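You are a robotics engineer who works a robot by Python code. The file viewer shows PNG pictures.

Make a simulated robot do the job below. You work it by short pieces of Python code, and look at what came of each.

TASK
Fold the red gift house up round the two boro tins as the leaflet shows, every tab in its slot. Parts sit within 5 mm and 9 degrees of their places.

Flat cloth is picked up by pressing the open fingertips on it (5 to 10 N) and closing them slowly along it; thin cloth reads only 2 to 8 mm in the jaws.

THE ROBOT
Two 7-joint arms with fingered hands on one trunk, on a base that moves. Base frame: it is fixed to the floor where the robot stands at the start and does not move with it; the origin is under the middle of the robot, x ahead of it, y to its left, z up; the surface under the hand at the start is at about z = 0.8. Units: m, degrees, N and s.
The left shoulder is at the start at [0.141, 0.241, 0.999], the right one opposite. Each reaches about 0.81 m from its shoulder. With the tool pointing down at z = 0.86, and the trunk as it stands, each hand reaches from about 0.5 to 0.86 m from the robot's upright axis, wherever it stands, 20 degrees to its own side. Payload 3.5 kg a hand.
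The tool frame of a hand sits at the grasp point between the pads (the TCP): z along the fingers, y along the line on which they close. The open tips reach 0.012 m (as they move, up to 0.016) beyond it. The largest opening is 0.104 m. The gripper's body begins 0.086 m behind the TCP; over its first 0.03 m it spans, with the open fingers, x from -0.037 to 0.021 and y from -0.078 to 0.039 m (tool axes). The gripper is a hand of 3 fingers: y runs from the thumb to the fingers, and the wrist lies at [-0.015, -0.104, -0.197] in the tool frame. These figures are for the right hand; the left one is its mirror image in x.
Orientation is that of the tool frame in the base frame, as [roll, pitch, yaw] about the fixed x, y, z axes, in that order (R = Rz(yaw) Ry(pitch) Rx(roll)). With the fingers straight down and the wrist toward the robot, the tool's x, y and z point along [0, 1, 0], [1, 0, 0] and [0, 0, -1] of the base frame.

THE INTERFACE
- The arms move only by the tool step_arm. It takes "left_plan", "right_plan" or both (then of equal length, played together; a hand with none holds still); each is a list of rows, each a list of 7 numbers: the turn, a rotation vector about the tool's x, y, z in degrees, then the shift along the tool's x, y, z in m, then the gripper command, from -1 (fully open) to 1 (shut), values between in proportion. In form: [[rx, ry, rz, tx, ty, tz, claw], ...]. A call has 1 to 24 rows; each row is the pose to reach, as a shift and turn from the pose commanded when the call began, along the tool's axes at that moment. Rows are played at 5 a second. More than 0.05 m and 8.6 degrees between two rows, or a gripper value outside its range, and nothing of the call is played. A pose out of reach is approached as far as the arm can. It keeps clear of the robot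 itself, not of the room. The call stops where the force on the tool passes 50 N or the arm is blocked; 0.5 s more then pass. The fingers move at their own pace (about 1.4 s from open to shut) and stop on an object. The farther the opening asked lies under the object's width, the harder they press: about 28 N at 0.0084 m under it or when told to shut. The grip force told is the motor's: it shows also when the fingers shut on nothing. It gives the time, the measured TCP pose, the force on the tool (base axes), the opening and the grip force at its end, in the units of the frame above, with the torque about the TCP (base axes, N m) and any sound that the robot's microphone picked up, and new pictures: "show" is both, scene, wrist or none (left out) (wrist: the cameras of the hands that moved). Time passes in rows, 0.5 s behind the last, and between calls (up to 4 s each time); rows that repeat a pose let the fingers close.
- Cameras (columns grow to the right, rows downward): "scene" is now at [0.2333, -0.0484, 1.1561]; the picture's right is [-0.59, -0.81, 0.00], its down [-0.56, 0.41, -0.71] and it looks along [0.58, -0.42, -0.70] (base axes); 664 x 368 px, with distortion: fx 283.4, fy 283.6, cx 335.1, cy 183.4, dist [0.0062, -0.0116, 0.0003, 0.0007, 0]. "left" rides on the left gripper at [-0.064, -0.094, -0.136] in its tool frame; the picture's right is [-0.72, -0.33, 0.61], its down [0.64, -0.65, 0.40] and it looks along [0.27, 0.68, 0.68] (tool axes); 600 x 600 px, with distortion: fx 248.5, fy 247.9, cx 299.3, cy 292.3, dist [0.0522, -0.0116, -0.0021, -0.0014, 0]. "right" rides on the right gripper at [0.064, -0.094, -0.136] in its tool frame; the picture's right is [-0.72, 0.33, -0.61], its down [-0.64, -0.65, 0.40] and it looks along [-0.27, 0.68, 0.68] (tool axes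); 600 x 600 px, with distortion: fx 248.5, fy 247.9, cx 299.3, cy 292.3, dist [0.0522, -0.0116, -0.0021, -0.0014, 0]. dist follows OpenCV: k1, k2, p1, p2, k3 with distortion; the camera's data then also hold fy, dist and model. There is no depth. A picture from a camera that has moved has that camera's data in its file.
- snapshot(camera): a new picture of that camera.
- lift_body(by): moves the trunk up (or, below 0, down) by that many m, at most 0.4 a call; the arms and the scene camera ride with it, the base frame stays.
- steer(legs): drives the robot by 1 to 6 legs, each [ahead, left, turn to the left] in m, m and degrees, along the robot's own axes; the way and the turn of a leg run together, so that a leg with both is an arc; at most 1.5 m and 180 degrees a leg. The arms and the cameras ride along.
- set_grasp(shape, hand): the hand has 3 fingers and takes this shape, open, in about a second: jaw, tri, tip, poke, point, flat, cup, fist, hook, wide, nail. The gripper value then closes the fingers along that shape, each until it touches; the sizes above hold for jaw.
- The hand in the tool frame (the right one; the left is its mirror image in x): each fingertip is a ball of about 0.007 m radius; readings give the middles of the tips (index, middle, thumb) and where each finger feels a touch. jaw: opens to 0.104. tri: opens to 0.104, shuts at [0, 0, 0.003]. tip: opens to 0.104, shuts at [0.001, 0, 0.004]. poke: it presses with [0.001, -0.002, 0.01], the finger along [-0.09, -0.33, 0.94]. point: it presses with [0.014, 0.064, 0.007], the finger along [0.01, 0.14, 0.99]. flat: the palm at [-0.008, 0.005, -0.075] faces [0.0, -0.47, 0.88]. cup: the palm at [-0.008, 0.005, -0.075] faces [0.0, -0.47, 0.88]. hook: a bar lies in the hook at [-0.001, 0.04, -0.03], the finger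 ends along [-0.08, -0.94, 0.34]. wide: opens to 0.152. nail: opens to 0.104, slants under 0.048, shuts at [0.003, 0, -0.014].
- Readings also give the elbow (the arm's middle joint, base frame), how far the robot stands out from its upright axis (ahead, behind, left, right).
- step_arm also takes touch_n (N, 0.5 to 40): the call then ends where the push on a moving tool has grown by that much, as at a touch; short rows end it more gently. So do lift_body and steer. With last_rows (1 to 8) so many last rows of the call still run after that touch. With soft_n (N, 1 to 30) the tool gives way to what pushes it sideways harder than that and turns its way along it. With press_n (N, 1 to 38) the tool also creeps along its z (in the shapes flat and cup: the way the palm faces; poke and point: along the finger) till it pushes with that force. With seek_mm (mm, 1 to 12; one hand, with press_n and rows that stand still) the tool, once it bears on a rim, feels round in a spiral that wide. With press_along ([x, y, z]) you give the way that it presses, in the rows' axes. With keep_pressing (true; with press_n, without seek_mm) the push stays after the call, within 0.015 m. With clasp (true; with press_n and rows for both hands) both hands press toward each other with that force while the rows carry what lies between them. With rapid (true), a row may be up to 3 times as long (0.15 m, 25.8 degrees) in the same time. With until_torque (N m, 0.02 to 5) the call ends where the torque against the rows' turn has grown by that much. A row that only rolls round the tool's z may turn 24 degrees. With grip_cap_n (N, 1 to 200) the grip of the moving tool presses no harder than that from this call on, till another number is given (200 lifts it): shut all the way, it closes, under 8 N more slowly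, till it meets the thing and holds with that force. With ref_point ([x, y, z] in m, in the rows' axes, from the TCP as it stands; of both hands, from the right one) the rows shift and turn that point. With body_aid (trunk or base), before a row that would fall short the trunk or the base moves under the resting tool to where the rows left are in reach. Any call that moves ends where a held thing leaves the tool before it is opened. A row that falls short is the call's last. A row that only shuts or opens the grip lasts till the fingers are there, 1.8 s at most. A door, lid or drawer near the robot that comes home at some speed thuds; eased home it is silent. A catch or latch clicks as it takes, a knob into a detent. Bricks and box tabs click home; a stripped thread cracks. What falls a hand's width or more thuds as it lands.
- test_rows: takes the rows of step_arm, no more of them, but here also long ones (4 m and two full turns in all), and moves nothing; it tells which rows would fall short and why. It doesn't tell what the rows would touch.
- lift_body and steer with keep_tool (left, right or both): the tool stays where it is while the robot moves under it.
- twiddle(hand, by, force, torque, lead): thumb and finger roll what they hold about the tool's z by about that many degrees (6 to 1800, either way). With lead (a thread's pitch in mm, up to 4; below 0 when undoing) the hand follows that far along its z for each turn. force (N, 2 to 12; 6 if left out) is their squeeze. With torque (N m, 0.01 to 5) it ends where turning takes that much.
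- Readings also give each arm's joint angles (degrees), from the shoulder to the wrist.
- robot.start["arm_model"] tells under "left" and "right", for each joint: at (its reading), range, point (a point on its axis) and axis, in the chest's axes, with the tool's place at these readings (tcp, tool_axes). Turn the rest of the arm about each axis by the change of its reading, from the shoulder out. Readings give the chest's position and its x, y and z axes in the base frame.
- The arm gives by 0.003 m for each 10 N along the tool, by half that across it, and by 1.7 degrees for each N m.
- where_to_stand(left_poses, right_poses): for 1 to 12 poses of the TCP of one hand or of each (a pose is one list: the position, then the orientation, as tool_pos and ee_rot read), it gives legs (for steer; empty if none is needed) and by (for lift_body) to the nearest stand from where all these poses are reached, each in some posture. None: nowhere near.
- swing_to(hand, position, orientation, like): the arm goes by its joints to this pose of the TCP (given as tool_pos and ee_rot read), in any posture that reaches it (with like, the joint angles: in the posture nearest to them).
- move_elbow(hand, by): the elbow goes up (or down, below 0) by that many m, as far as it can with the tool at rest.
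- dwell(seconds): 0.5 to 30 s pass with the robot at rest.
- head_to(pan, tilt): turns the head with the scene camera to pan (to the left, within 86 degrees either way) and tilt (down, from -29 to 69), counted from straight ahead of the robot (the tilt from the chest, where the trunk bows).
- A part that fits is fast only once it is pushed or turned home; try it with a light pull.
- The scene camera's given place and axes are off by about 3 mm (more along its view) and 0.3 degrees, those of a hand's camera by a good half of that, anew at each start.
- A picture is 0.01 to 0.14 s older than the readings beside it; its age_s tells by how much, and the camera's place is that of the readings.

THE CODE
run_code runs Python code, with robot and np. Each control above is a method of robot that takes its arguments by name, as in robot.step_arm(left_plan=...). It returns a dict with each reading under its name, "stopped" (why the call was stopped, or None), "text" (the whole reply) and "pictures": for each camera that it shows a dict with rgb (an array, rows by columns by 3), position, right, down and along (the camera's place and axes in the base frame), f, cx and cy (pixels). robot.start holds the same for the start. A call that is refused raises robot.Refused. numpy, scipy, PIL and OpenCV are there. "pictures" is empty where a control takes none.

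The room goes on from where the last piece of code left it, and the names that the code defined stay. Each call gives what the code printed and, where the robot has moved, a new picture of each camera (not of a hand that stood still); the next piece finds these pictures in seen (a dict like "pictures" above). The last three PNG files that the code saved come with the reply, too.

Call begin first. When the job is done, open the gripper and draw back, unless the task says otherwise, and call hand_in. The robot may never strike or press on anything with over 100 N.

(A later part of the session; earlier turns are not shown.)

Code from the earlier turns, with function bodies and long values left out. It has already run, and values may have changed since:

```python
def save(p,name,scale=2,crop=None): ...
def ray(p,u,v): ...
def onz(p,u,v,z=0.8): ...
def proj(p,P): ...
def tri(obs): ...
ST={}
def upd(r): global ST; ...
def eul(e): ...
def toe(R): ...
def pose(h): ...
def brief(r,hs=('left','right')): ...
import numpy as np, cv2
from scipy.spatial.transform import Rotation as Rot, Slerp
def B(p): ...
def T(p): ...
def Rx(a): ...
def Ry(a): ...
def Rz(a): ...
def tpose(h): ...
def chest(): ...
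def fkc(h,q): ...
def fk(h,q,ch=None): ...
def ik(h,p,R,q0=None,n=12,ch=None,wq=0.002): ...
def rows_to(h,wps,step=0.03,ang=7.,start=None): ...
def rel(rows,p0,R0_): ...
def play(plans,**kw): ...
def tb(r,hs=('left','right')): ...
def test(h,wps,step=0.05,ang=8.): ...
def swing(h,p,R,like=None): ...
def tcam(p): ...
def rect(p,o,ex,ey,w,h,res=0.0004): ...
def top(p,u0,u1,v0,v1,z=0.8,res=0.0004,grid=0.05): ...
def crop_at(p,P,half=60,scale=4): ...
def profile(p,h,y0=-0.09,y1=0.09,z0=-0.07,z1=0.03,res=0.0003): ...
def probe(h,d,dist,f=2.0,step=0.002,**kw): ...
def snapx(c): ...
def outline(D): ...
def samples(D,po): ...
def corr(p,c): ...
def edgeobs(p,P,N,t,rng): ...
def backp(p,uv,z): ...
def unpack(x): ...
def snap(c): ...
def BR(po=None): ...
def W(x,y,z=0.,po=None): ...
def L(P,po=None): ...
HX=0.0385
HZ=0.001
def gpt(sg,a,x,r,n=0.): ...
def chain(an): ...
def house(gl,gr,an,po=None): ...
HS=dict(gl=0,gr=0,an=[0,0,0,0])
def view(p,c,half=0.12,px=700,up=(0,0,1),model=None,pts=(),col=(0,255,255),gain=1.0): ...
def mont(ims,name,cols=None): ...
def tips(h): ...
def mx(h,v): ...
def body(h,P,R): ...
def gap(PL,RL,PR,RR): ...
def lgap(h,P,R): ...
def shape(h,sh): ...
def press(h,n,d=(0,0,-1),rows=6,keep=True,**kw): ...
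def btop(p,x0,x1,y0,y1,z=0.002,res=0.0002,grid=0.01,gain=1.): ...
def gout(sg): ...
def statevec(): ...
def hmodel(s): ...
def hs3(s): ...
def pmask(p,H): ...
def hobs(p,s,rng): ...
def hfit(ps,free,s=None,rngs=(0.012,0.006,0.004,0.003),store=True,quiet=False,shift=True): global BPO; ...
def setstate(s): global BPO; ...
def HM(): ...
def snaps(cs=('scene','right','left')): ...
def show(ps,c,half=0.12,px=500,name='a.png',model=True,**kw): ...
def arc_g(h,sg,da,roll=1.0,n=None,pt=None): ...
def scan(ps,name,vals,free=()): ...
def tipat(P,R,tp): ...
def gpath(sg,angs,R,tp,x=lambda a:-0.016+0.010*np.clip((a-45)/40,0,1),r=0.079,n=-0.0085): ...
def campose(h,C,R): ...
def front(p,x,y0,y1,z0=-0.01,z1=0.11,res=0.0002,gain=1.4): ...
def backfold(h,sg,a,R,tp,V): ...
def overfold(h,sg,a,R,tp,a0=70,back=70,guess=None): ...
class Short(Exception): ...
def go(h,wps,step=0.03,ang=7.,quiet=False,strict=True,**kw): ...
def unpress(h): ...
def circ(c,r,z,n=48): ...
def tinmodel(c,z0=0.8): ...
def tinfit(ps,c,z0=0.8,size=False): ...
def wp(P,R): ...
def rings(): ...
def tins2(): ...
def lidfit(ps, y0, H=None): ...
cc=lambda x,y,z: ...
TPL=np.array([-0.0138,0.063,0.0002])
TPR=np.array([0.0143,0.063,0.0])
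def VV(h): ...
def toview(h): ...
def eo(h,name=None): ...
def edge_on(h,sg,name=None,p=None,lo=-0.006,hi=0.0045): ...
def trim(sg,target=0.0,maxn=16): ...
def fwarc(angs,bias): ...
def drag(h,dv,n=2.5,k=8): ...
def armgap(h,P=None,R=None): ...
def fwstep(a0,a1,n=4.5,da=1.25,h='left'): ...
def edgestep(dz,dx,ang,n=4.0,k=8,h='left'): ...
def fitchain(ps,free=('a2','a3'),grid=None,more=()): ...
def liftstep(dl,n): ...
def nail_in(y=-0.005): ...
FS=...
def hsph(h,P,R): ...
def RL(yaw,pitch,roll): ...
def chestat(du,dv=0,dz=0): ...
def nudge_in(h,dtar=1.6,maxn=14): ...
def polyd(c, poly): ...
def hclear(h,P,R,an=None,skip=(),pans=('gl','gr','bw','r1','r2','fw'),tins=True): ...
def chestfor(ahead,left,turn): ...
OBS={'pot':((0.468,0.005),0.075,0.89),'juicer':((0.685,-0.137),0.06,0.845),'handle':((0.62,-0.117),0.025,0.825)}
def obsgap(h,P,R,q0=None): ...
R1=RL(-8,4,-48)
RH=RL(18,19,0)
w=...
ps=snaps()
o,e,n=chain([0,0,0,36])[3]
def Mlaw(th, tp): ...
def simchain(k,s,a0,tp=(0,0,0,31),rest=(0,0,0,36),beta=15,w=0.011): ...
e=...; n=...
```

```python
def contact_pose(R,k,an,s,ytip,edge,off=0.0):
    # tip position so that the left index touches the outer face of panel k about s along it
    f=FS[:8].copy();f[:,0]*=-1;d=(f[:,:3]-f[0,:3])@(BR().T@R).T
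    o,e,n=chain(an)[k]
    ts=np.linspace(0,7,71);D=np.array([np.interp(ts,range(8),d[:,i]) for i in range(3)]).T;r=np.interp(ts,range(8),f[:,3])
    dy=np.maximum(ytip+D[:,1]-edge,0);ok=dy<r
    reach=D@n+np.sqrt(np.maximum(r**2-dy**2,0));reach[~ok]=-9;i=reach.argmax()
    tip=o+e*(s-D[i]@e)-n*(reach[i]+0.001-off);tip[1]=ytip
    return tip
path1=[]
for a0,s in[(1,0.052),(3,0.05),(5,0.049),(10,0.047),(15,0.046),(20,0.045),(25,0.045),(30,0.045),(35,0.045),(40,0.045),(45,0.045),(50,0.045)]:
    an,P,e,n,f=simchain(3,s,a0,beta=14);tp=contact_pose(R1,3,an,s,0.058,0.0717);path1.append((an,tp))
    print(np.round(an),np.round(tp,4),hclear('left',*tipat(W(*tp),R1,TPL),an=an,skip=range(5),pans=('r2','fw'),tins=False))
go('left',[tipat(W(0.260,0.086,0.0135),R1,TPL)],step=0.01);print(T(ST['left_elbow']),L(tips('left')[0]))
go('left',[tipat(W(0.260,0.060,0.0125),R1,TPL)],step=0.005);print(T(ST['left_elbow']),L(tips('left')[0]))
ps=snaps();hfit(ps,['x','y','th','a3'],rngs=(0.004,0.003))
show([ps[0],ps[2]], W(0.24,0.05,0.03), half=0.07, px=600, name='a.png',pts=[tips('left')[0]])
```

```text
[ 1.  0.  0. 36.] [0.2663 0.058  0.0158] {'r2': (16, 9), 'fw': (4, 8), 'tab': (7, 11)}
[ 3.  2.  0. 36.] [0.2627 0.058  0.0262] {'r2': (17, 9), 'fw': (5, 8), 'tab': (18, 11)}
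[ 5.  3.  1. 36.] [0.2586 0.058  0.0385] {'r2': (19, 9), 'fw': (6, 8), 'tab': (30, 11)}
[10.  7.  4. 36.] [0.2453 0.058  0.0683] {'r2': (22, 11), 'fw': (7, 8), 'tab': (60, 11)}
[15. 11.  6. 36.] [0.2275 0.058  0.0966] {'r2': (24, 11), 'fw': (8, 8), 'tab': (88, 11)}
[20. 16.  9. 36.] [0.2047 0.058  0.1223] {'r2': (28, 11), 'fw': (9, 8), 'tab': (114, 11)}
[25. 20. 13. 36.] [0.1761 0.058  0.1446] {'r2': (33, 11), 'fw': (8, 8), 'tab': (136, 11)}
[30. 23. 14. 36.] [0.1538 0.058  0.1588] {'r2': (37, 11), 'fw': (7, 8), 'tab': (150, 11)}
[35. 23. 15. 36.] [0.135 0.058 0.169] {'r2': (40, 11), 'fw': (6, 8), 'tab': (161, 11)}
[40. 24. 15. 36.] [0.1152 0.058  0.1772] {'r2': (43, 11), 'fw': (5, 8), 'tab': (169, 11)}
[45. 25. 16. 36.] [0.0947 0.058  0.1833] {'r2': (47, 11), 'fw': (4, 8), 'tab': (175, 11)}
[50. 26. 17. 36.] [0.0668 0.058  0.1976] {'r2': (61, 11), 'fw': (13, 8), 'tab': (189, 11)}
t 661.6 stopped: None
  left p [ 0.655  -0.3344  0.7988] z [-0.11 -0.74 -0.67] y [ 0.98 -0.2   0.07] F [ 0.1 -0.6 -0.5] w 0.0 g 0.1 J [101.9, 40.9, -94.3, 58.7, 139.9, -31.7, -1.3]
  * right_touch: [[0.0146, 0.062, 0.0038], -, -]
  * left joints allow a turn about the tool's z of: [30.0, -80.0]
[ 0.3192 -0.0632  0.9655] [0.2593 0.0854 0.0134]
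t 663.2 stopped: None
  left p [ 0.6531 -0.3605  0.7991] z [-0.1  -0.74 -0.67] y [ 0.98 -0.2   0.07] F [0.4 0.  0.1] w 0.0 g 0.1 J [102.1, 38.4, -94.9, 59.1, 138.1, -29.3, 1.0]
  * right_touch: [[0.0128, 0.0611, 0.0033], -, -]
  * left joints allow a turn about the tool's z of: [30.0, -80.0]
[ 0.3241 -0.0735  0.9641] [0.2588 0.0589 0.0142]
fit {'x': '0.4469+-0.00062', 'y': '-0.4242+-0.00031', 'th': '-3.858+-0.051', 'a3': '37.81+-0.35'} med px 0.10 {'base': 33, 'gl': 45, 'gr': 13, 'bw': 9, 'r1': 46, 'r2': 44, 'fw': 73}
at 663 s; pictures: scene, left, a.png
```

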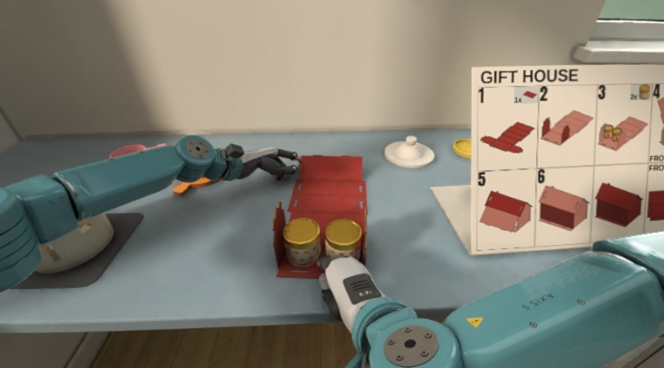

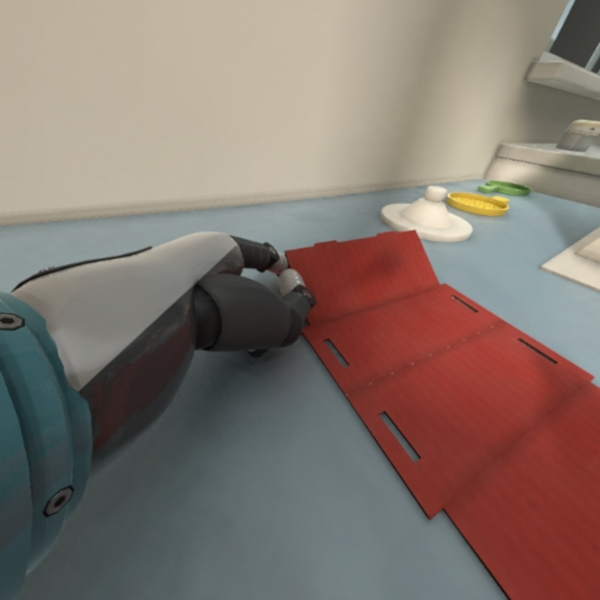

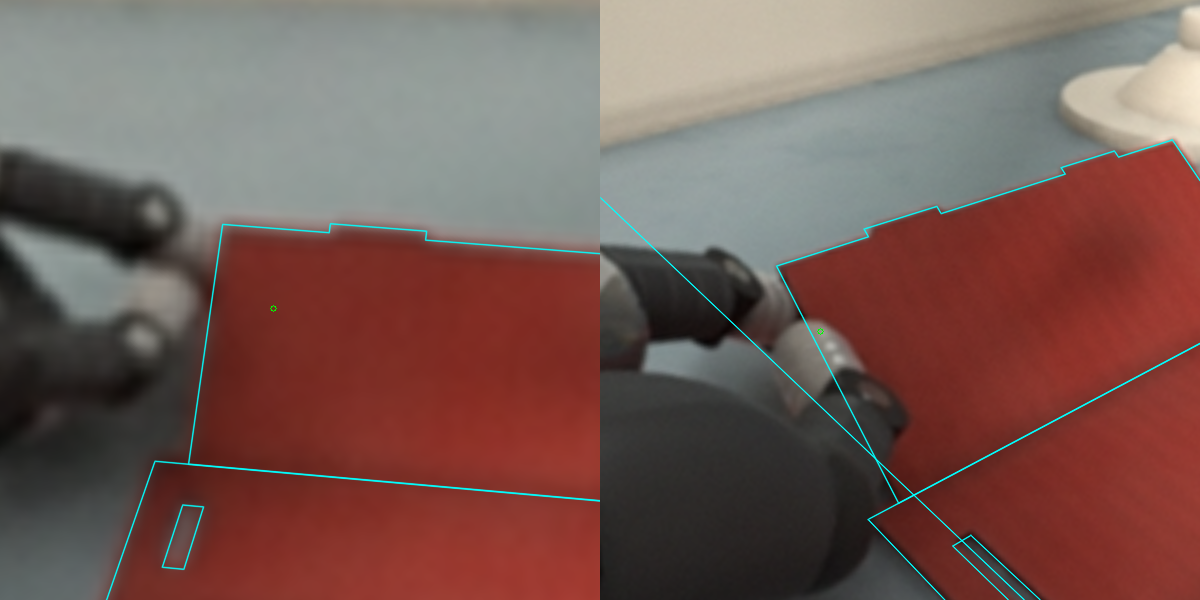

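```python
def lookchain(an0=None,free=('a0','a1','a2','a3'),c=None,half=0.14,name='a.png',rngs=(0.012,0.008,0.005,0.003),cams=(0,1,2)):
    global ps
    ps=snaps()
    if an0 is not None: HS['an']=list(map(float,an0))
    hfit(ps,['x','y','th',*free],rngs=rngs)
    tp=L(tips('left')[0]);cs=chain(HS['an'])
    print('tip',np.round(tp,4),'s,n:',[(round(float((tp-o)@e),4),round(float((tp-o)@n),4)) for o,e,n in cs],'F',ST['left_contact_force'],ST['right_contact_force'],ST.get('left_touch'))
    show([ps[i] for i in cams],W(*(c if c is not None else (0.1,0,0.07))),half=half,px=600,name=name)
w=[tipat(W(0.258,0.058,0.026),R1,TPL),tipat(W(0.255,0.058,0.0385),R1,TPL),tipat(W(0.2435,0.058,0.067),R1,TPL),tipat(W(0.2265,0.058,0.096),R1,TPL)]
go('left',w,step=0.01)
lookchain(path1[4][0],c=(0.14,0,0.05),half=0.16)
```

```text
t 666.1 stopped: None
  left p [ 0.617  -0.3589  0.8818] z [-0.11 -0.74 -0.67] y [ 0.98 -0.2   0.07] F [0.3 0.8 0.4] w 0.0 g 0.0 J [118.6, 46.7, -105.7, 77.3, 131.3, -27.0, 19.9]
  * left_touch: [[-0.0178, 0.0531, -0.02], -, -]
  * right_touch: [[0.0144, 0.062, 0.0042], -, -]
  * left joints allow a turn about the tool's z of: [60.0, -90.0]
fit {'x': '0.4473+-0.00047', 'y': '-0.4236+-0.00052', 'th': '-3.852+-0.069', 'a0': '14.17+-0.46', 'a1': '9.726+-0.89', 'a2': '5.087+-0.91', 'a3': '41.16+-0.92'} med px 0.11 {'base': 33, 'gl': 44, 'gr': 19, 'bw': 22, 'r1': 30, 'r2': 39, 'fw': 51}
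tip [0.226  0.0575 0.0969] s,n: [(0.2052, 0.0471), (0.1494, 0.0222), (0.0955, 0.0137), (0.0392, -0.016)] F [0.5, 0.7, 0.4] [-0.7, -0.3, 10.2] [[-0.0178, 0.0531, -0.02], None, None]
at 666 s; pictures: scene, left, a.png
```

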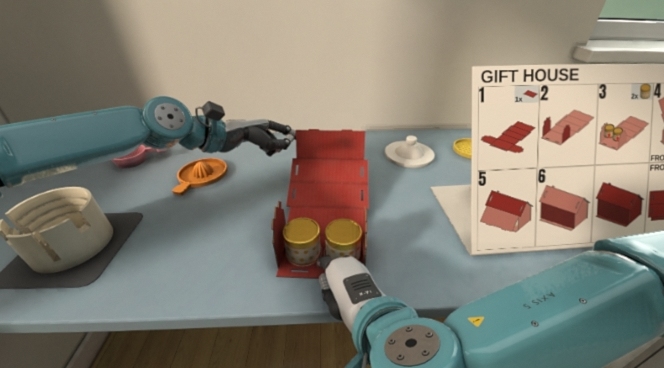

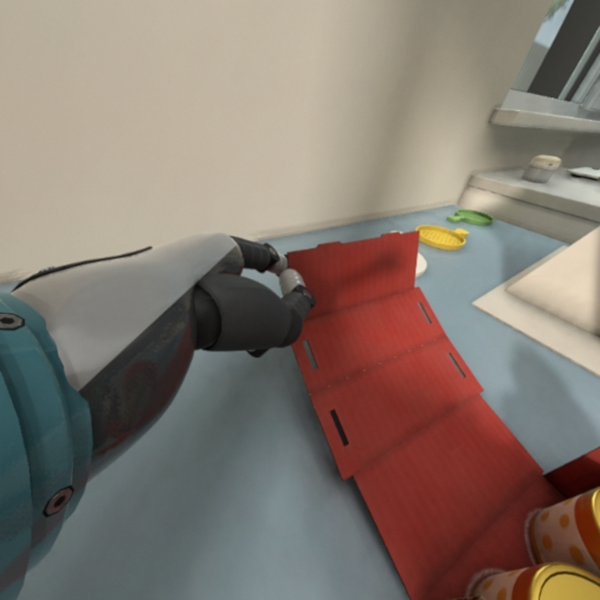

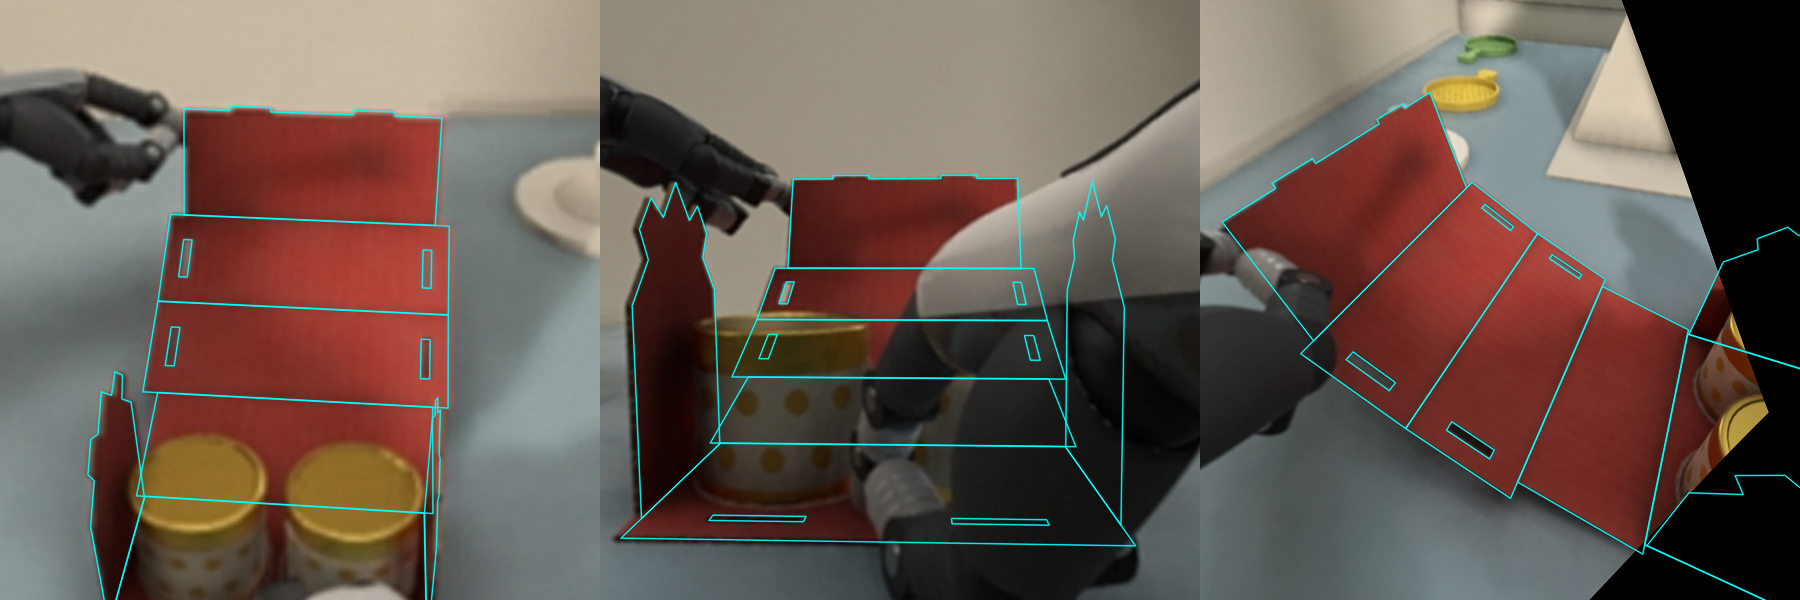

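```python
w=[tipat(W(*(tp+[0,0,0])),R1,TPL) for an,tp in path1[5:10]]
print([gap(*x,*tpose('right')) for x in w[-1:]])
go('left',w,step=0.012)
lookchain(path1[9][0]+[0,0,0,5],c=(0.08,0,0.09),half=0.16)
```

```text
[(0.204, (8, 0))]
t 669.4 stopped: None
  left p [ 0.5088 -0.3519  0.9618] z [-0.1  -0.74 -0.67] y [ 0.98 -0.2   0.08] F [ 1.2 -0.5 -0.4] w 0.0 g 0.0 J [144.5, 59.9, -121.1, 108.2, 111.7, -24.3, 51.5]
  * left_touch: [[-0.0129, 0.0571, 0.0024], -, -]
  * right_touch: [[0.014, 0.0609, 0.0035], -, -]
  * left joints allow a turn about the tool's z of: [130.0, -150.0]
fit {'x': '0.4481+-0.00042', 'y': '-0.4243+-0.00052', 'th': '-3.777+-0.054', 'a0': '42.3+-0.44', 'a1': '19.62+-1', 'a2': '10.57+-1.2', 'a3': '47.46+-0.81'} med px 0.15 {'base': 74, 'gl': 57, 'gr': 40, 'bw': 28, 'r1': 45, 'r2': 33, 'fw': 37}
tip [0.116  0.0583 0.1778] s,n: [(0.1763, 0.0786), (0.1343, 0.0355), (0.084, 0.0205), (0.0344, -0.0072)] F [1.0, -0.8, -0.4] [-0.8, 0.0, 10.5] [[-0.0129, 0.0571, 0.0024], None, None]
at 670 s; pictures: scene, right, left, a.png
```

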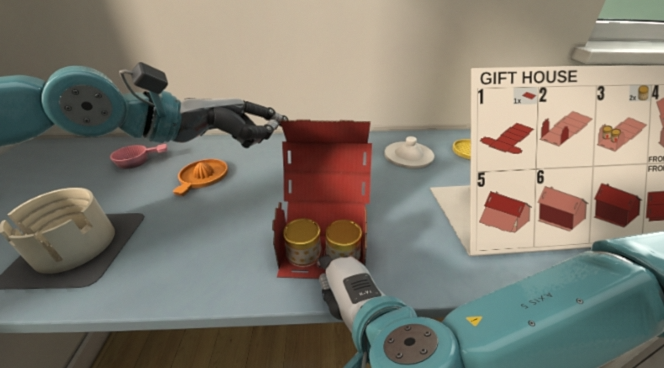

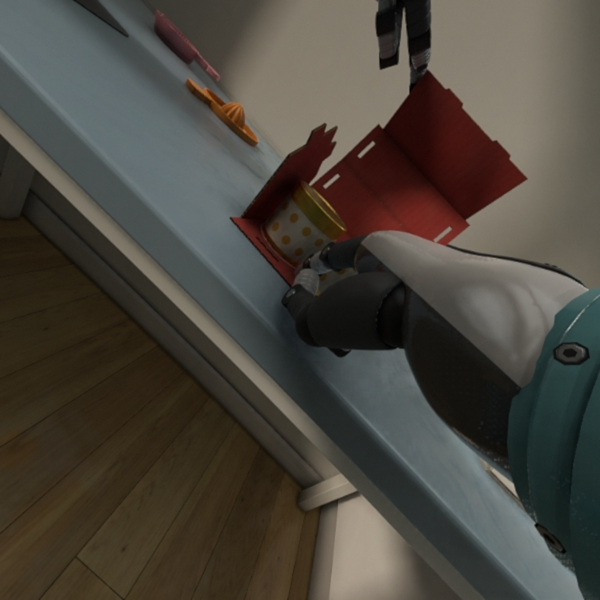

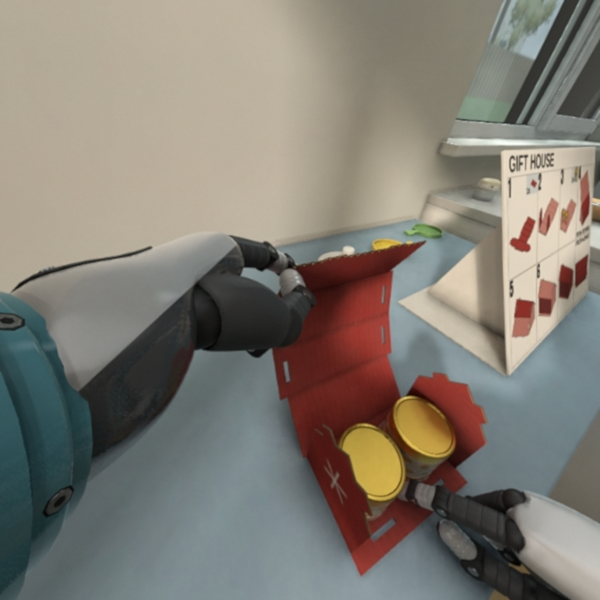

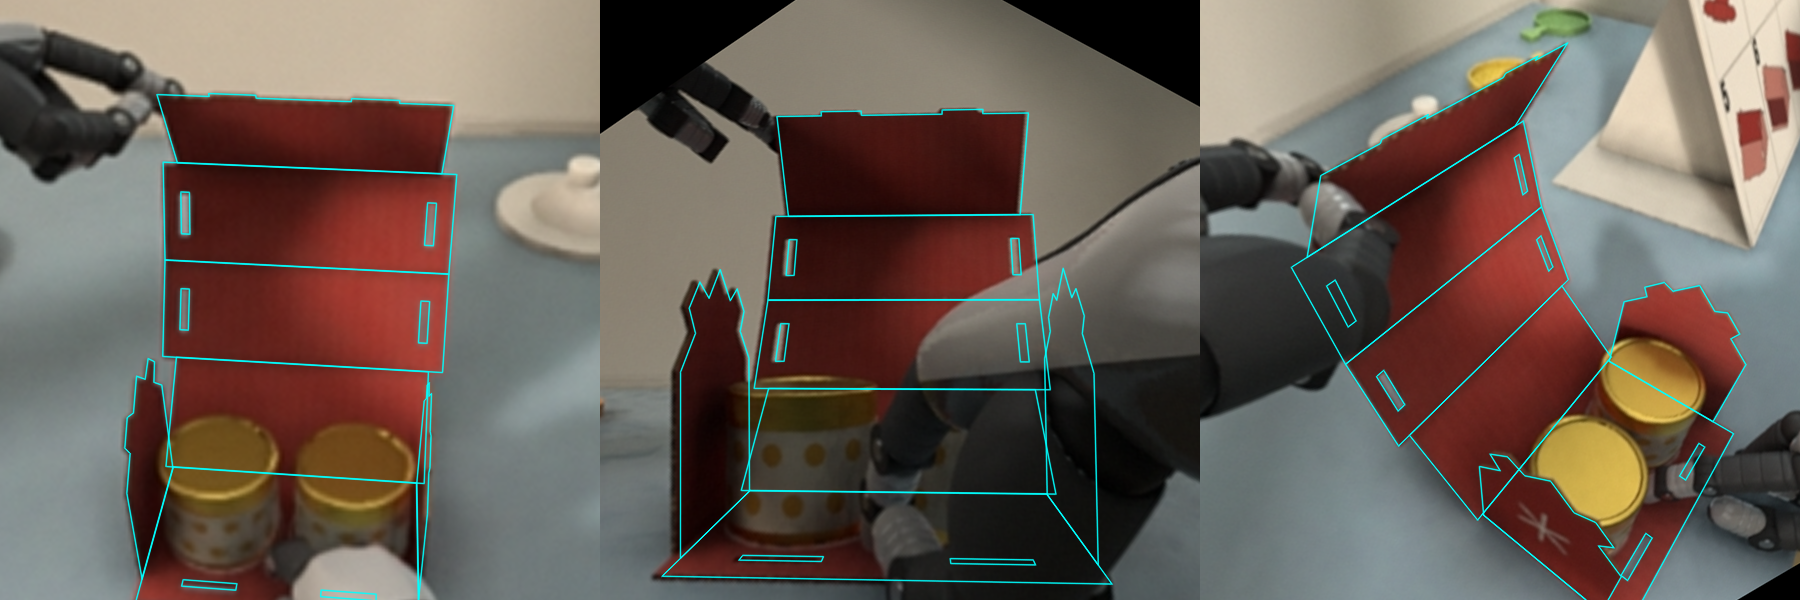

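```python
def polar(r,ph,y): return (HX+r*np.cos(np.radians(ph)),y,HZ+r*np.sin(np.radians(ph)))
w=[tipat(W(*polar(0.193-0.003*i/7,66.3+4*i,0.058)),R1,TPL) for i in range(1,8)]
go('left',w,step=0.014)
lookchain([68,22,13,49],c=(0.04,0,0.1),half=0.16)
```

```text
t 671.5 stopped: None
  left p [ 0.4169 -0.3472  0.979 ] z [-0.11 -0.74 -0.67] y [ 0.98 -0.21  0.07] F [ 0.3 -0.1  0.8] w 0.096 g 0.0 J [151.4, 72.4, -116.0, 128.6, 95.7, -33.8, 72.4]
  * left_touch: [[-0.0107, 0.0592, 0.0027], -, -]
  * right_touch: [[0.0151, 0.061, 0.0044], -, -]
  * left joints allow a turn about the tool's z of: [10.0, -150.0]
fit {'x': '0.4473+-0.00056', 'y': '-0.4243+-0.00049', 'th': '-3.761+-0.089', 'a0': '70.19+-0.51', 'a1': '22.13+-1.2', 'a2': '10.81+-1.4', 'a3': '42.08+-0.8'} med px 0.16 {'base': 70, 'gl': 53, 'gr': 43, 'bw': 27, 'r1': 36, 'r2': 49, 'fw': 53}
tip [0.0247 0.0565 0.1946] s,n: [(0.1774, 0.0786), (0.1368, 0.0292), (0.0854, 0.0135), (0.0312, -0.01)] F [0.3, -0.2, 0.8] [0.3, -0.8, 10.6] [[-0.0107, 0.0592, 0.0027], None, None]
at 671 s; pictures: scene, right, left, a.png
```

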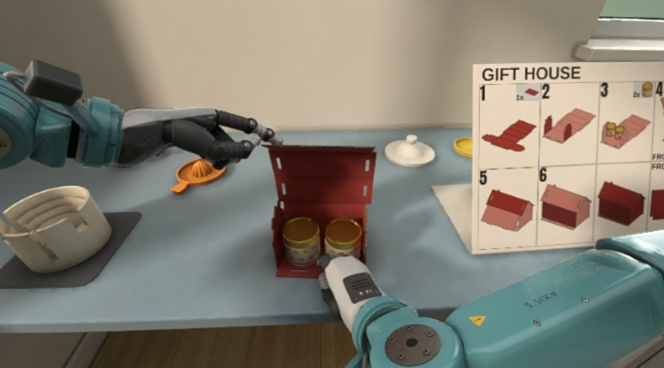

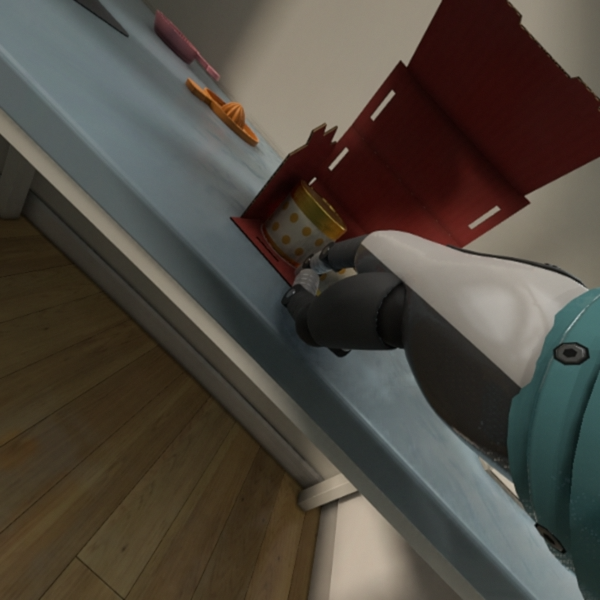

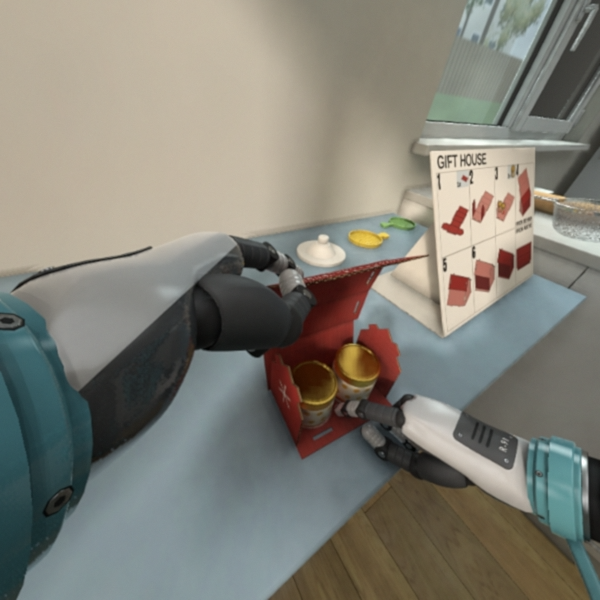

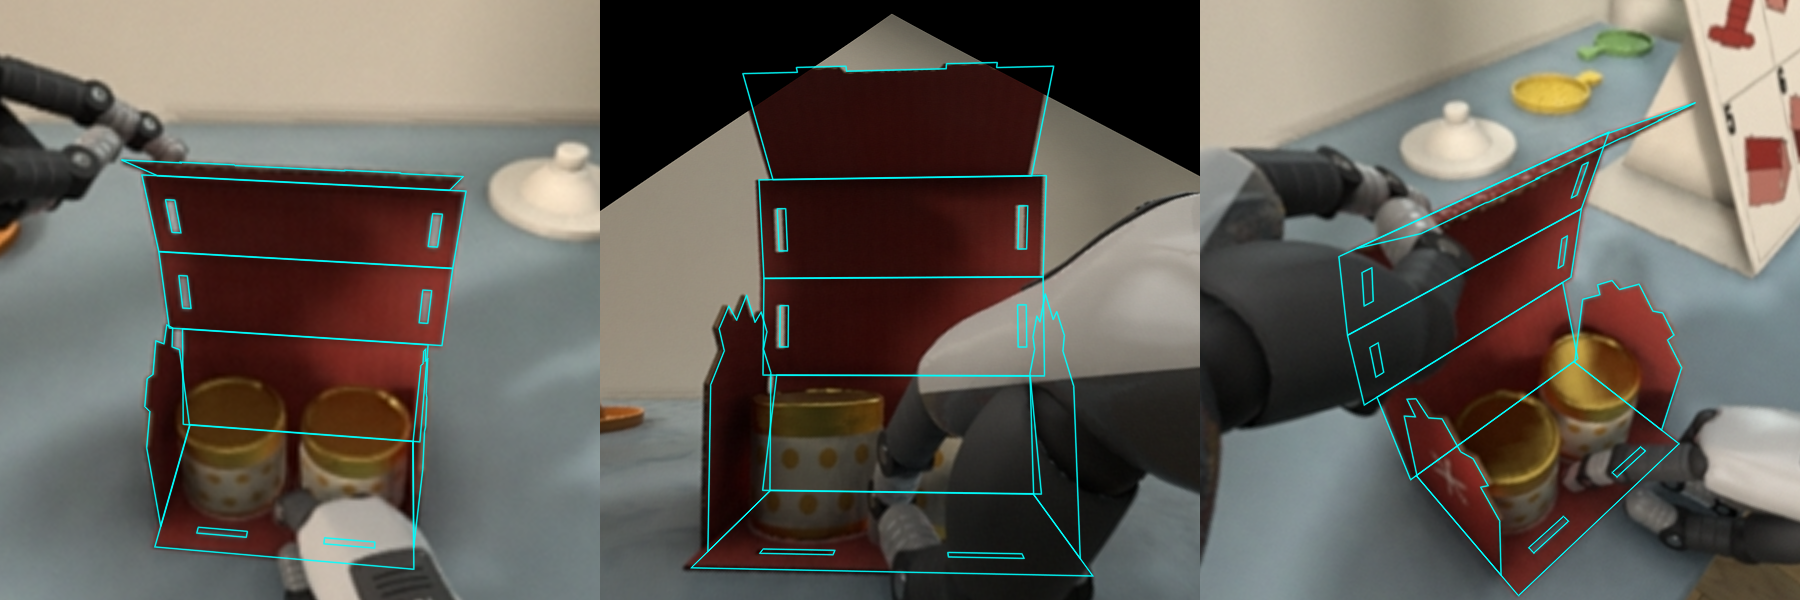

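```python
A=np.array(HS['an']);Bn=np.array([36,0,0,36.]);w=[]
tp0=L(tips('left')[0]);o,e,n=chain(A)[3];s0=(tp0-o)@e
for t in np.linspace(0,1,9)[1:]:
    an=A+(Bn-A)*t;o,e,n=chain(an)[3];tp=o+e*(s0+0.004*t)-n*(0.010+0.006*t);tp[1]=0.057;w.append(tipat(W(*tp),R1,TPL))
print(tp)
go('left',w,step=0.02)
lookchain([42,3,2,36],c=(0.08,0,0.09),half=0.16)
```

```text
[0.2043 0.057  0.131 ]
t 675.1 stopped: None
  left p [ 0.5958 -0.3566  0.9141] z [-0.11 -0.74 -0.67] y [ 0.98 -0.2   0.07] F [0.2 0.1 0.2] w 0.0001 g 0.0 J [121.6, 51.2, -101.5, 85.2, 119.9, -30.2, 32.4]
  * right_touch: [[0.0143, 0.0606, 0.0038], -, -]
  * left joints allow a turn about the tool's z of: [70.0, -100.0]
fit {'x': '0.4481+-0.00064', 'y': '-0.423+-0.0005', 'th': '-3.775+-0.082', 'a0': '36.07+-0.36', 'a1': '8.107+-0.74', 'a2': '1.117+-0.79', 'a3': '37.9+-0.82'} med px 0.12 {'base': 36, 'gl': 45, 'gr': 27, 'bw': 20, 'r1': 40, 'r2': 42, 'fw': 36}
tip [0.2035 0.0574 0.1283] s,n: [(0.2083, 0.0058), (0.146, -0.015), (0.0902, -0.0167), (0.0171, -0.0345)] F [0.2, 0.1, 0.2] [0.0, 0.0, 10.7] None
at 675 s; pictures: scene, right, left, a.png
```

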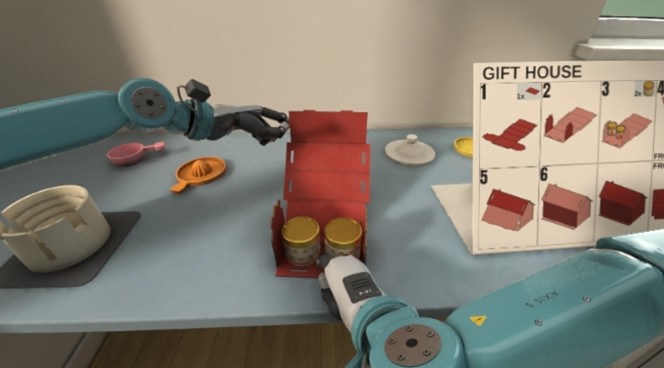

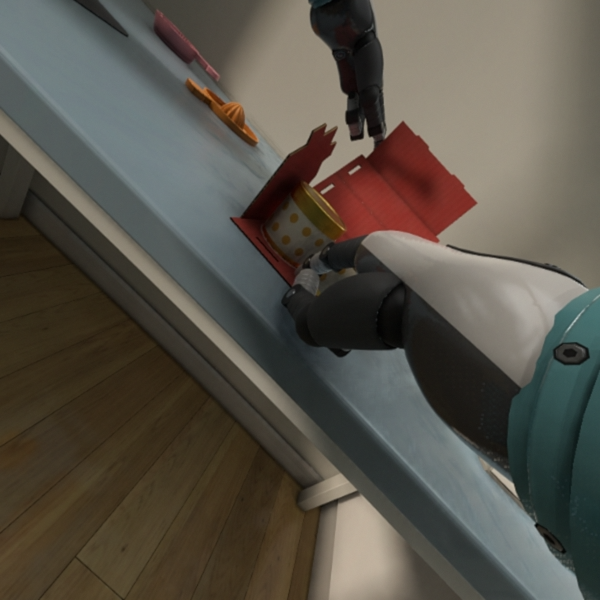

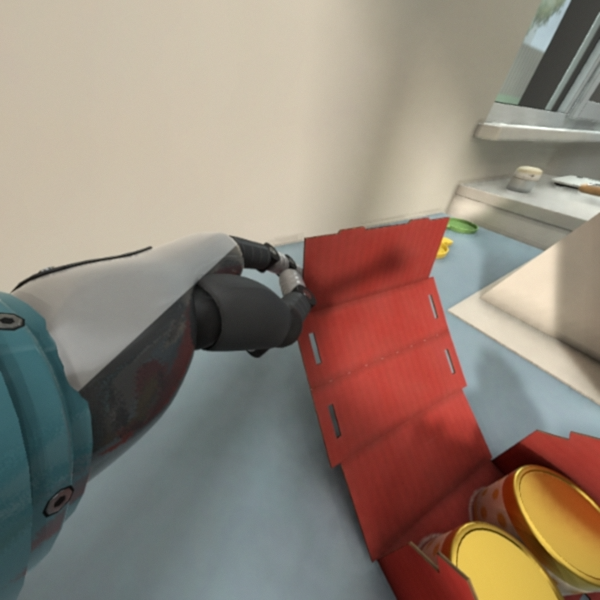

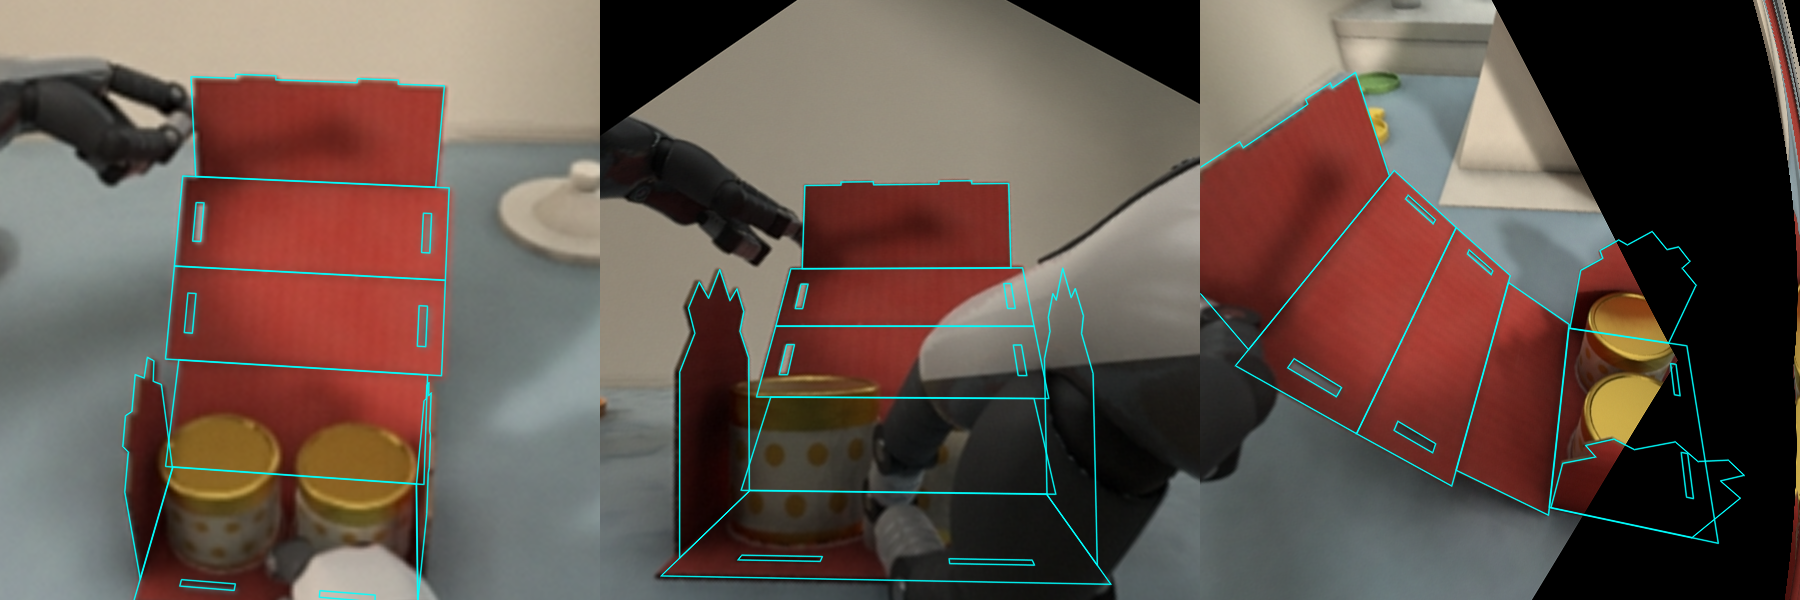

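```python
from scipy.spatial.transform import Slerp
def slerp(Ra,Rb,t): return Slerp([0,1],Rot.from_matrix(np.array([Ra,Rb])))(t).as_matrix()
states=[(36,8),(45,11),(55,13),(65,15),(75,16),(85,17),(90,18),(90,25),(90,32),(90,39),(90,45)]
for Ra,Rb in[((-45,20,-20),(-55,10,-10)),((-55,28,-8),(-60,10,0)),((-30,15,-35),(-45,10,-20))]:
    print(Ra,Rb)
    for a0,a1 in states[::2]:
        t=np.clip((a0+a1-95)/40,0,1);R=slerp(RL(*Ra),RL(*Rb),t);an=[a0,a1,2,38]
        tp=contact_pose(R,1,an,0.046,0.060,0.0796);P,_=tipat(W(*tp),R,TPL);o,e,n=chain(an)[1]
        c,r=hsph('left',P,R)
        print('  ',a0,a1,np.round(tp,3),'s,n',round((tp-o)@e,3),round((tp-o)@n,3),hclear('left',P,R,an=an,skip=range(5),pans=('gl','r1','r2','fw'),tins=False),'wr',np.round(c[19],2))
```

```text
(-45, 20, -20) (-55, 10, -10)
   36 8 [0.137 0.06  0.042] s,n 0.038 -0.03 {'gl': (65, 9), 'r1': (4, 8), 'r2': (11, 5), 'fw': (51, 14), 'tab': (37, 12)} wr [ 0.52 -0.15  0.95]
   55 13 [0.108 0.06  0.07 ] s,n 0.03 -0.025 {'gl': (44, 9), 'r1': (4, 8), 'r2': (9, 5), 'fw': (46, 14), 'tab': (64, 12)} wr [ 0.49 -0.14  0.98]
   75 16 [0.072 0.06  0.086] s,n 0.025 -0.018 {'gl': (25, 8), 'r1': (5, 8), 'r2': (10, 5), 'fw': (43, 7), 'tab': (80, 12)} wr [ 0.45 -0.14  0.99]
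   90 18 [0.041 0.06  0.087] s,n 0.022 -0.01 {'gl': (17, 8), 'r1': (5, 8), 'r2': (9, 8), 'fw': (39, 7), 'tab': (87, 9)} wr [ 0.43 -0.15  1.01]
   90 32 [0.021 0.06  0.106] s,n 0.046 -0.008 {'gl': (26, 8), 'r1': (13, 8), 'r2': (3, 8), 'fw': (28, 5), 'tab': (110, 9)} wr [ 0.42 -0.15  1.05]
   90 45 [0.012 0.06  0.101] s,n 0.046 -0.008 {'gl': (24, 8), 'r1': (16, 8), 'r2': (6, 8), 'fw': (33, 8), 'tab': (108, 9)} wr [ 0.41 -0.16  1.06]
(-55, 28, -8) (-60, 10, 0)
   36 8 [0.139 0.06  0.045] s,n 0.042 -0.03 {'gl': (71, 9), 'r1': (7, 8), 'r2': (12, 5), 'fw': (53, 14), 'tab': (34, 9)} wr [ 0.52 -0.14  0.94]
   55 13 [0.111 0.06  0.072] s,n 0.033 -0.026 {'gl': (49, 9), 'r1': (6, 8), 'r2': (11, 5), 'fw': (47, 14), 'tab': (62, 9)} wr [ 0.49 -0.14  0.96]
   75 16 [0.074 0.06  0.088] s,n 0.027 -0.02 {'gl': (27, 8), 'r1': (6, 8), 'r2': (10, 5), 'fw': (44, 14), 'tab': (78, 9)} wr [ 0.45 -0.14  0.98]
   90 18 [0.044 0.06  0.087] s,n 0.022 -0.013 {'gl': (17, 8), 'r1': (6, 8), 'r2': (8, 5), 'fw': (38, 7), 'tab': (83, 9)} wr [ 0.43 -0.14  1.  ]
   90 32 [0.021 0.06  0.106] s,n 0.046 -0.008 {'gl': (25, 8), 'r1': (13, 8), 'r2': (4, 8), 'fw': (24, 5), 'tab': (108, 9)} wr [ 0.41 -0.16  1.05]
   90 45 [0.012 0.06  0.101] s,n 0.046 -0.008 {'gl': (24, 8), 'r1': (16, 8), 'r2': (5, 8), 'fw': (30, 5), 'tab': (109, 9)} wr [ 0.4  -0.17  1.07]
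(-30, 15, -35) (-45, 10, -20)
   36 8 [0.136 0.06  0.044] s,n 0.039 -0.028 {'gl': (56, 9), 'r1': (2, 8), 'r2': (13, 5), 'fw': (57, 5), 'tab': (35, 12)} wr [ 0.5  -0.15  0.94]
   55 13 [0.108 0.06  0.072] s,n 0.032 -0.024 {'gl': (37, 9), 'r1': (4, 8), 'r2': (12, 5), 'fw': (50, 6), 'tab': (63, 12)} wr [ 0.47 -0.15  0.97]
   75 16 [0.071 0.06  0.088] s,n 0.027 -0.017 {'gl': (23, 9), 'r1': (5, 8), 'r2': (10, 8), 'fw': (46, 6), 'tab': (79, 12)} wr [ 0.43 -0.14  0.99]
   90 18 [0.041 0.06  0.089] s,n 0.024 -0.01 {'gl': (17, 8), 'r1': (5, 8), 'r2': (7, 8), 'fw': (43, 6), 'tab': (85, 12)} wr [ 0.41 -0.14  1.  ]
   90 32 [0.021 0.06  0.106] s,n 0.046 -0.008 {'gl': (25, 8), 'r1': (14, 8), 'r2': (2, 8), 'fw': (31, 5), 'tab': (107, 12)} wr [ 0.41 -0.15  1.03]
   90 45 [0.012 0.06  0.101] s,n 0.046 -0.008 {'gl': (24, 8), 'r1': (16, 8), 'r2': (5, 8), 'fw': (32, 8), 'tab': (106, 11)} wr [ 0.41 -0.16  1.04]
at 675 s; pictures: none, as the robot has not moved
```

```python
Ra,Rb=RL(-45,20,-20),RL(-55,10,-10);YT=0.061
def st2(a0,a1,off=0.0,stip=0.047):
    t=np.clip((a0+a1-95)/40,0,1);R=slerp(Ra,Rb,t);an=[a0,a1,2,38];o,e,n=chain(an)[1]
    tp=contact_pose(R,1,an,0.069,YT,0.0796,off)
    s=(tp-o)@e
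    if a0+a1>100: tp=tp+e*(stip-s)
    return tp,R,an
for a0,a1 in states:
    tp,R,an=st2(a0,a1);o,e,n=chain(an)[1]
    print(a0,a1,np.round(tp,4),'s,n',round((tp-o)@e,3),round((tp-o)@n,3),hclear('left',*tipat(W(*tp),R,TPL),an=an,skip=range(5),pans=('gl','r1','r2','fw'),tins=False))
tp,R,an=st2(36,8,-0.007)
w=[tipat(W(0.21,0.10,0.12),R1,TPL),tipat(W(tp[0]+0.005,0.10,tp[2]+0.005),R,TPL)]
print(obsgap('left',*w[-1]))
test('left',w+[tipat(W(*tp),R,TPL)]+[tipat(W(*st2(*s)[0]),st2(*s)[1],TPL) for s in states])
```

```text
36 8 [0.1529 0.061  0.0588] s,n 0.061 -0.029 {'gl': (79, 9), 'r1': (5, 8), 'r2': (5, 8), 'fw': (36, 5), 'tab': (54, 12)}
45 11 [0.1366 0.061  0.0766] s,n 0.057 -0.027 {'gl': (68, 9), 'r1': (5, 8), 'r2': (5, 8), 'fw': (34, 5), 'tab': (71, 12)}
55 13 [0.1163 0.061  0.0916] s,n 0.053 -0.024 {'gl': (56, 9), 'r1': (6, 8), 'r2': (5, 8), 'fw': (32, 5), 'tab': (86, 12)}
65 15 [0.0937 0.061  0.103 ] s,n 0.05 -0.021 {'gl': (44, 9), 'r1': (7, 8), 'r2': (6, 8), 'fw': (30, 5), 'tab': (98, 12)}
75 16 [0.0705 0.061  0.1098] s,n 0.049 -0.017 {'gl': (37, 9), 'r1': (9, 8), 'r2': (7, 8), 'fw': (29, 5), 'tab': (105, 12)}
85 17 [0.0465 0.061  0.1111] s,n 0.047 -0.013 {'gl': (33, 8), 'r1': (11, 8), 'r2': (6, 8), 'fw': (28, 5), 'tab': (109, 12)}
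90 18 [0.0335 0.061  0.1105] s,n 0.047 -0.01 {'gl': (30, 8), 'r1': (12, 8), 'r2': (6, 8), 'fw': (26, 5), 'tab': (110, 9)}
90 25 [0.0259 0.061  0.1087] s,n 0.047 -0.008 {'gl': (28, 8), 'r1': (14, 8), 'r2': (5, 8), 'fw': (26, 5), 'tab': (110, 9)}
90 32 [0.0204 0.061  0.1068] s,n 0.047 -0.008 {'gl': (27, 8), 'r1': (15, 8), 'r2': (4, 8), 'fw': (28, 5), 'tab': (111, 9)}
90 39 [0.0151 0.061  0.1043] s,n 0.047 -0.008 {'gl': (26, 8), 'r1': (16, 8), 'r2': (5, 8), 'fw': (32, 5), 'tab': (110, 9)}
90 45 [0.0109 0.061  0.1016] s,n 0.047 -0.008 {'gl': (26, 8), 'r1': (18, 8), 'r2': (7, 8), 'fw': (33, 8), 'tab': (109, 9)}
({'pot': -0.006, 'juicer': 0.071, 'handle': 0.081}, array([ 0.285, -0.015,  0.922]), array([ 85.,  50., -53.,  73., 113., -58., -29.]))
every row is in reach
left fingertips at the last pose, as now bent (base frame): [[0.354, -0.47, 0.902], [0.365, -0.385, 0.941], [0.345, -0.435, 0.923]]
at 675 s; pictures: scene
```

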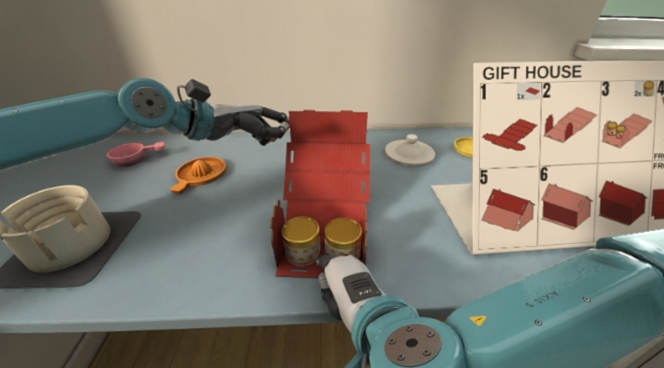

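```python
def realgap(h='left'):
    pts=fk(h,ST[h+'_joint angles'])[2];seg=np.linspace(pts[3],pts[5],10);c,r=hsph(h,*tpose(h))
    c=np.r_[c,seg];r=np.r_[r,np.full(10,0.06)]
    return {k:round(float((np.hypot(np.maximum(np.linalg.norm(c[:,:2]-xy,axis=1)-rr,0),np.maximum(c[:,2]-zt,0))-r).min()),3) for k,(xy,rr,zt) in OBS.items()},np.round(pts[3],3)
print(realgap())
tp,R,an=st2(36,8,-0.007)
go('left',[tipat(W(0.21,0.095,0.12),R1,TPL),tipat(W(0.185,0.095,0.085),slerp(R1,R,0.6),TPL)],quiet=True);g=realgap();print(g)
assert g[0]['pot']>0.025
go('left',[tipat(W(tp[0]+0.004,0.088,tp[2]+0.004),R,TPL)],quiet=True);print(realgap())
go('left',[tipat(W(*tp),R,TPL)],step=0.01);print(realgap())
lookchain(c=(0.12,0.03,0.07),half=0.13,rngs=(0.005,0.003))
```

```text
({'pot': 0.086, 'juicer': 0.144, 'handle': 0.163}, array([ 0.292, -0.014,  1.032]))
({'pot': 0.035, 'juicer': 0.09, 'handle': 0.104}, array([ 0.285, -0.004,  0.985]))
({'pot': 0.019, 'juicer': 0.072, 'handle': 0.084}, array([ 0.289, -0.009,  0.971]))
t 679.1 stopped: None
  left p [ 0.5802 -0.3197  0.8292] z [-0.05 -0.47 -0.88] y [ 0.62 -0.7   0.34] F [ 0.2 -1.3  1. ] w 0.0001 g 0.0 J [102.6, 52.2, -84.5, 77.9, 129.5, -42.2, -31.2]
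  * right_touch: [[0.014, 0.0611, 0.0041], -, -]
  * left joints allow a turn about the tool's z of: [50.0, -160.0]
({'pot': 0.021, 'juicer': 0.084, 'handle': 0.092}, array([ 0.29 , -0.011,  0.972]))
fit {'x': '0.4473+-0.00041', 'y': '-0.4241+-0.00037', 'th': '-3.804+-0.077', 'a0': '36.48+-0.25', 'a1': '7.355+-0.56', 'a2': '1.591+-1.1', 'a3': '28.24+-13'} med px 0.11 {'base': 43, 'gl': 43, 'gr': 19, 'r1': 23, 'r2': 31, 'fw': 9, 'bw': 13}
tip [0.1575 0.0626 0.0545] s,n: [(0.1275, -0.0277), (0.0617, -0.0359), (0.0052, -0.0361), (-0.0614, -0.008)] F [-0.1, -1.3, 1.0] [-1.2, -0.5, 10.5] None
at 679 s; pictures: scene, right, left, a.png
```

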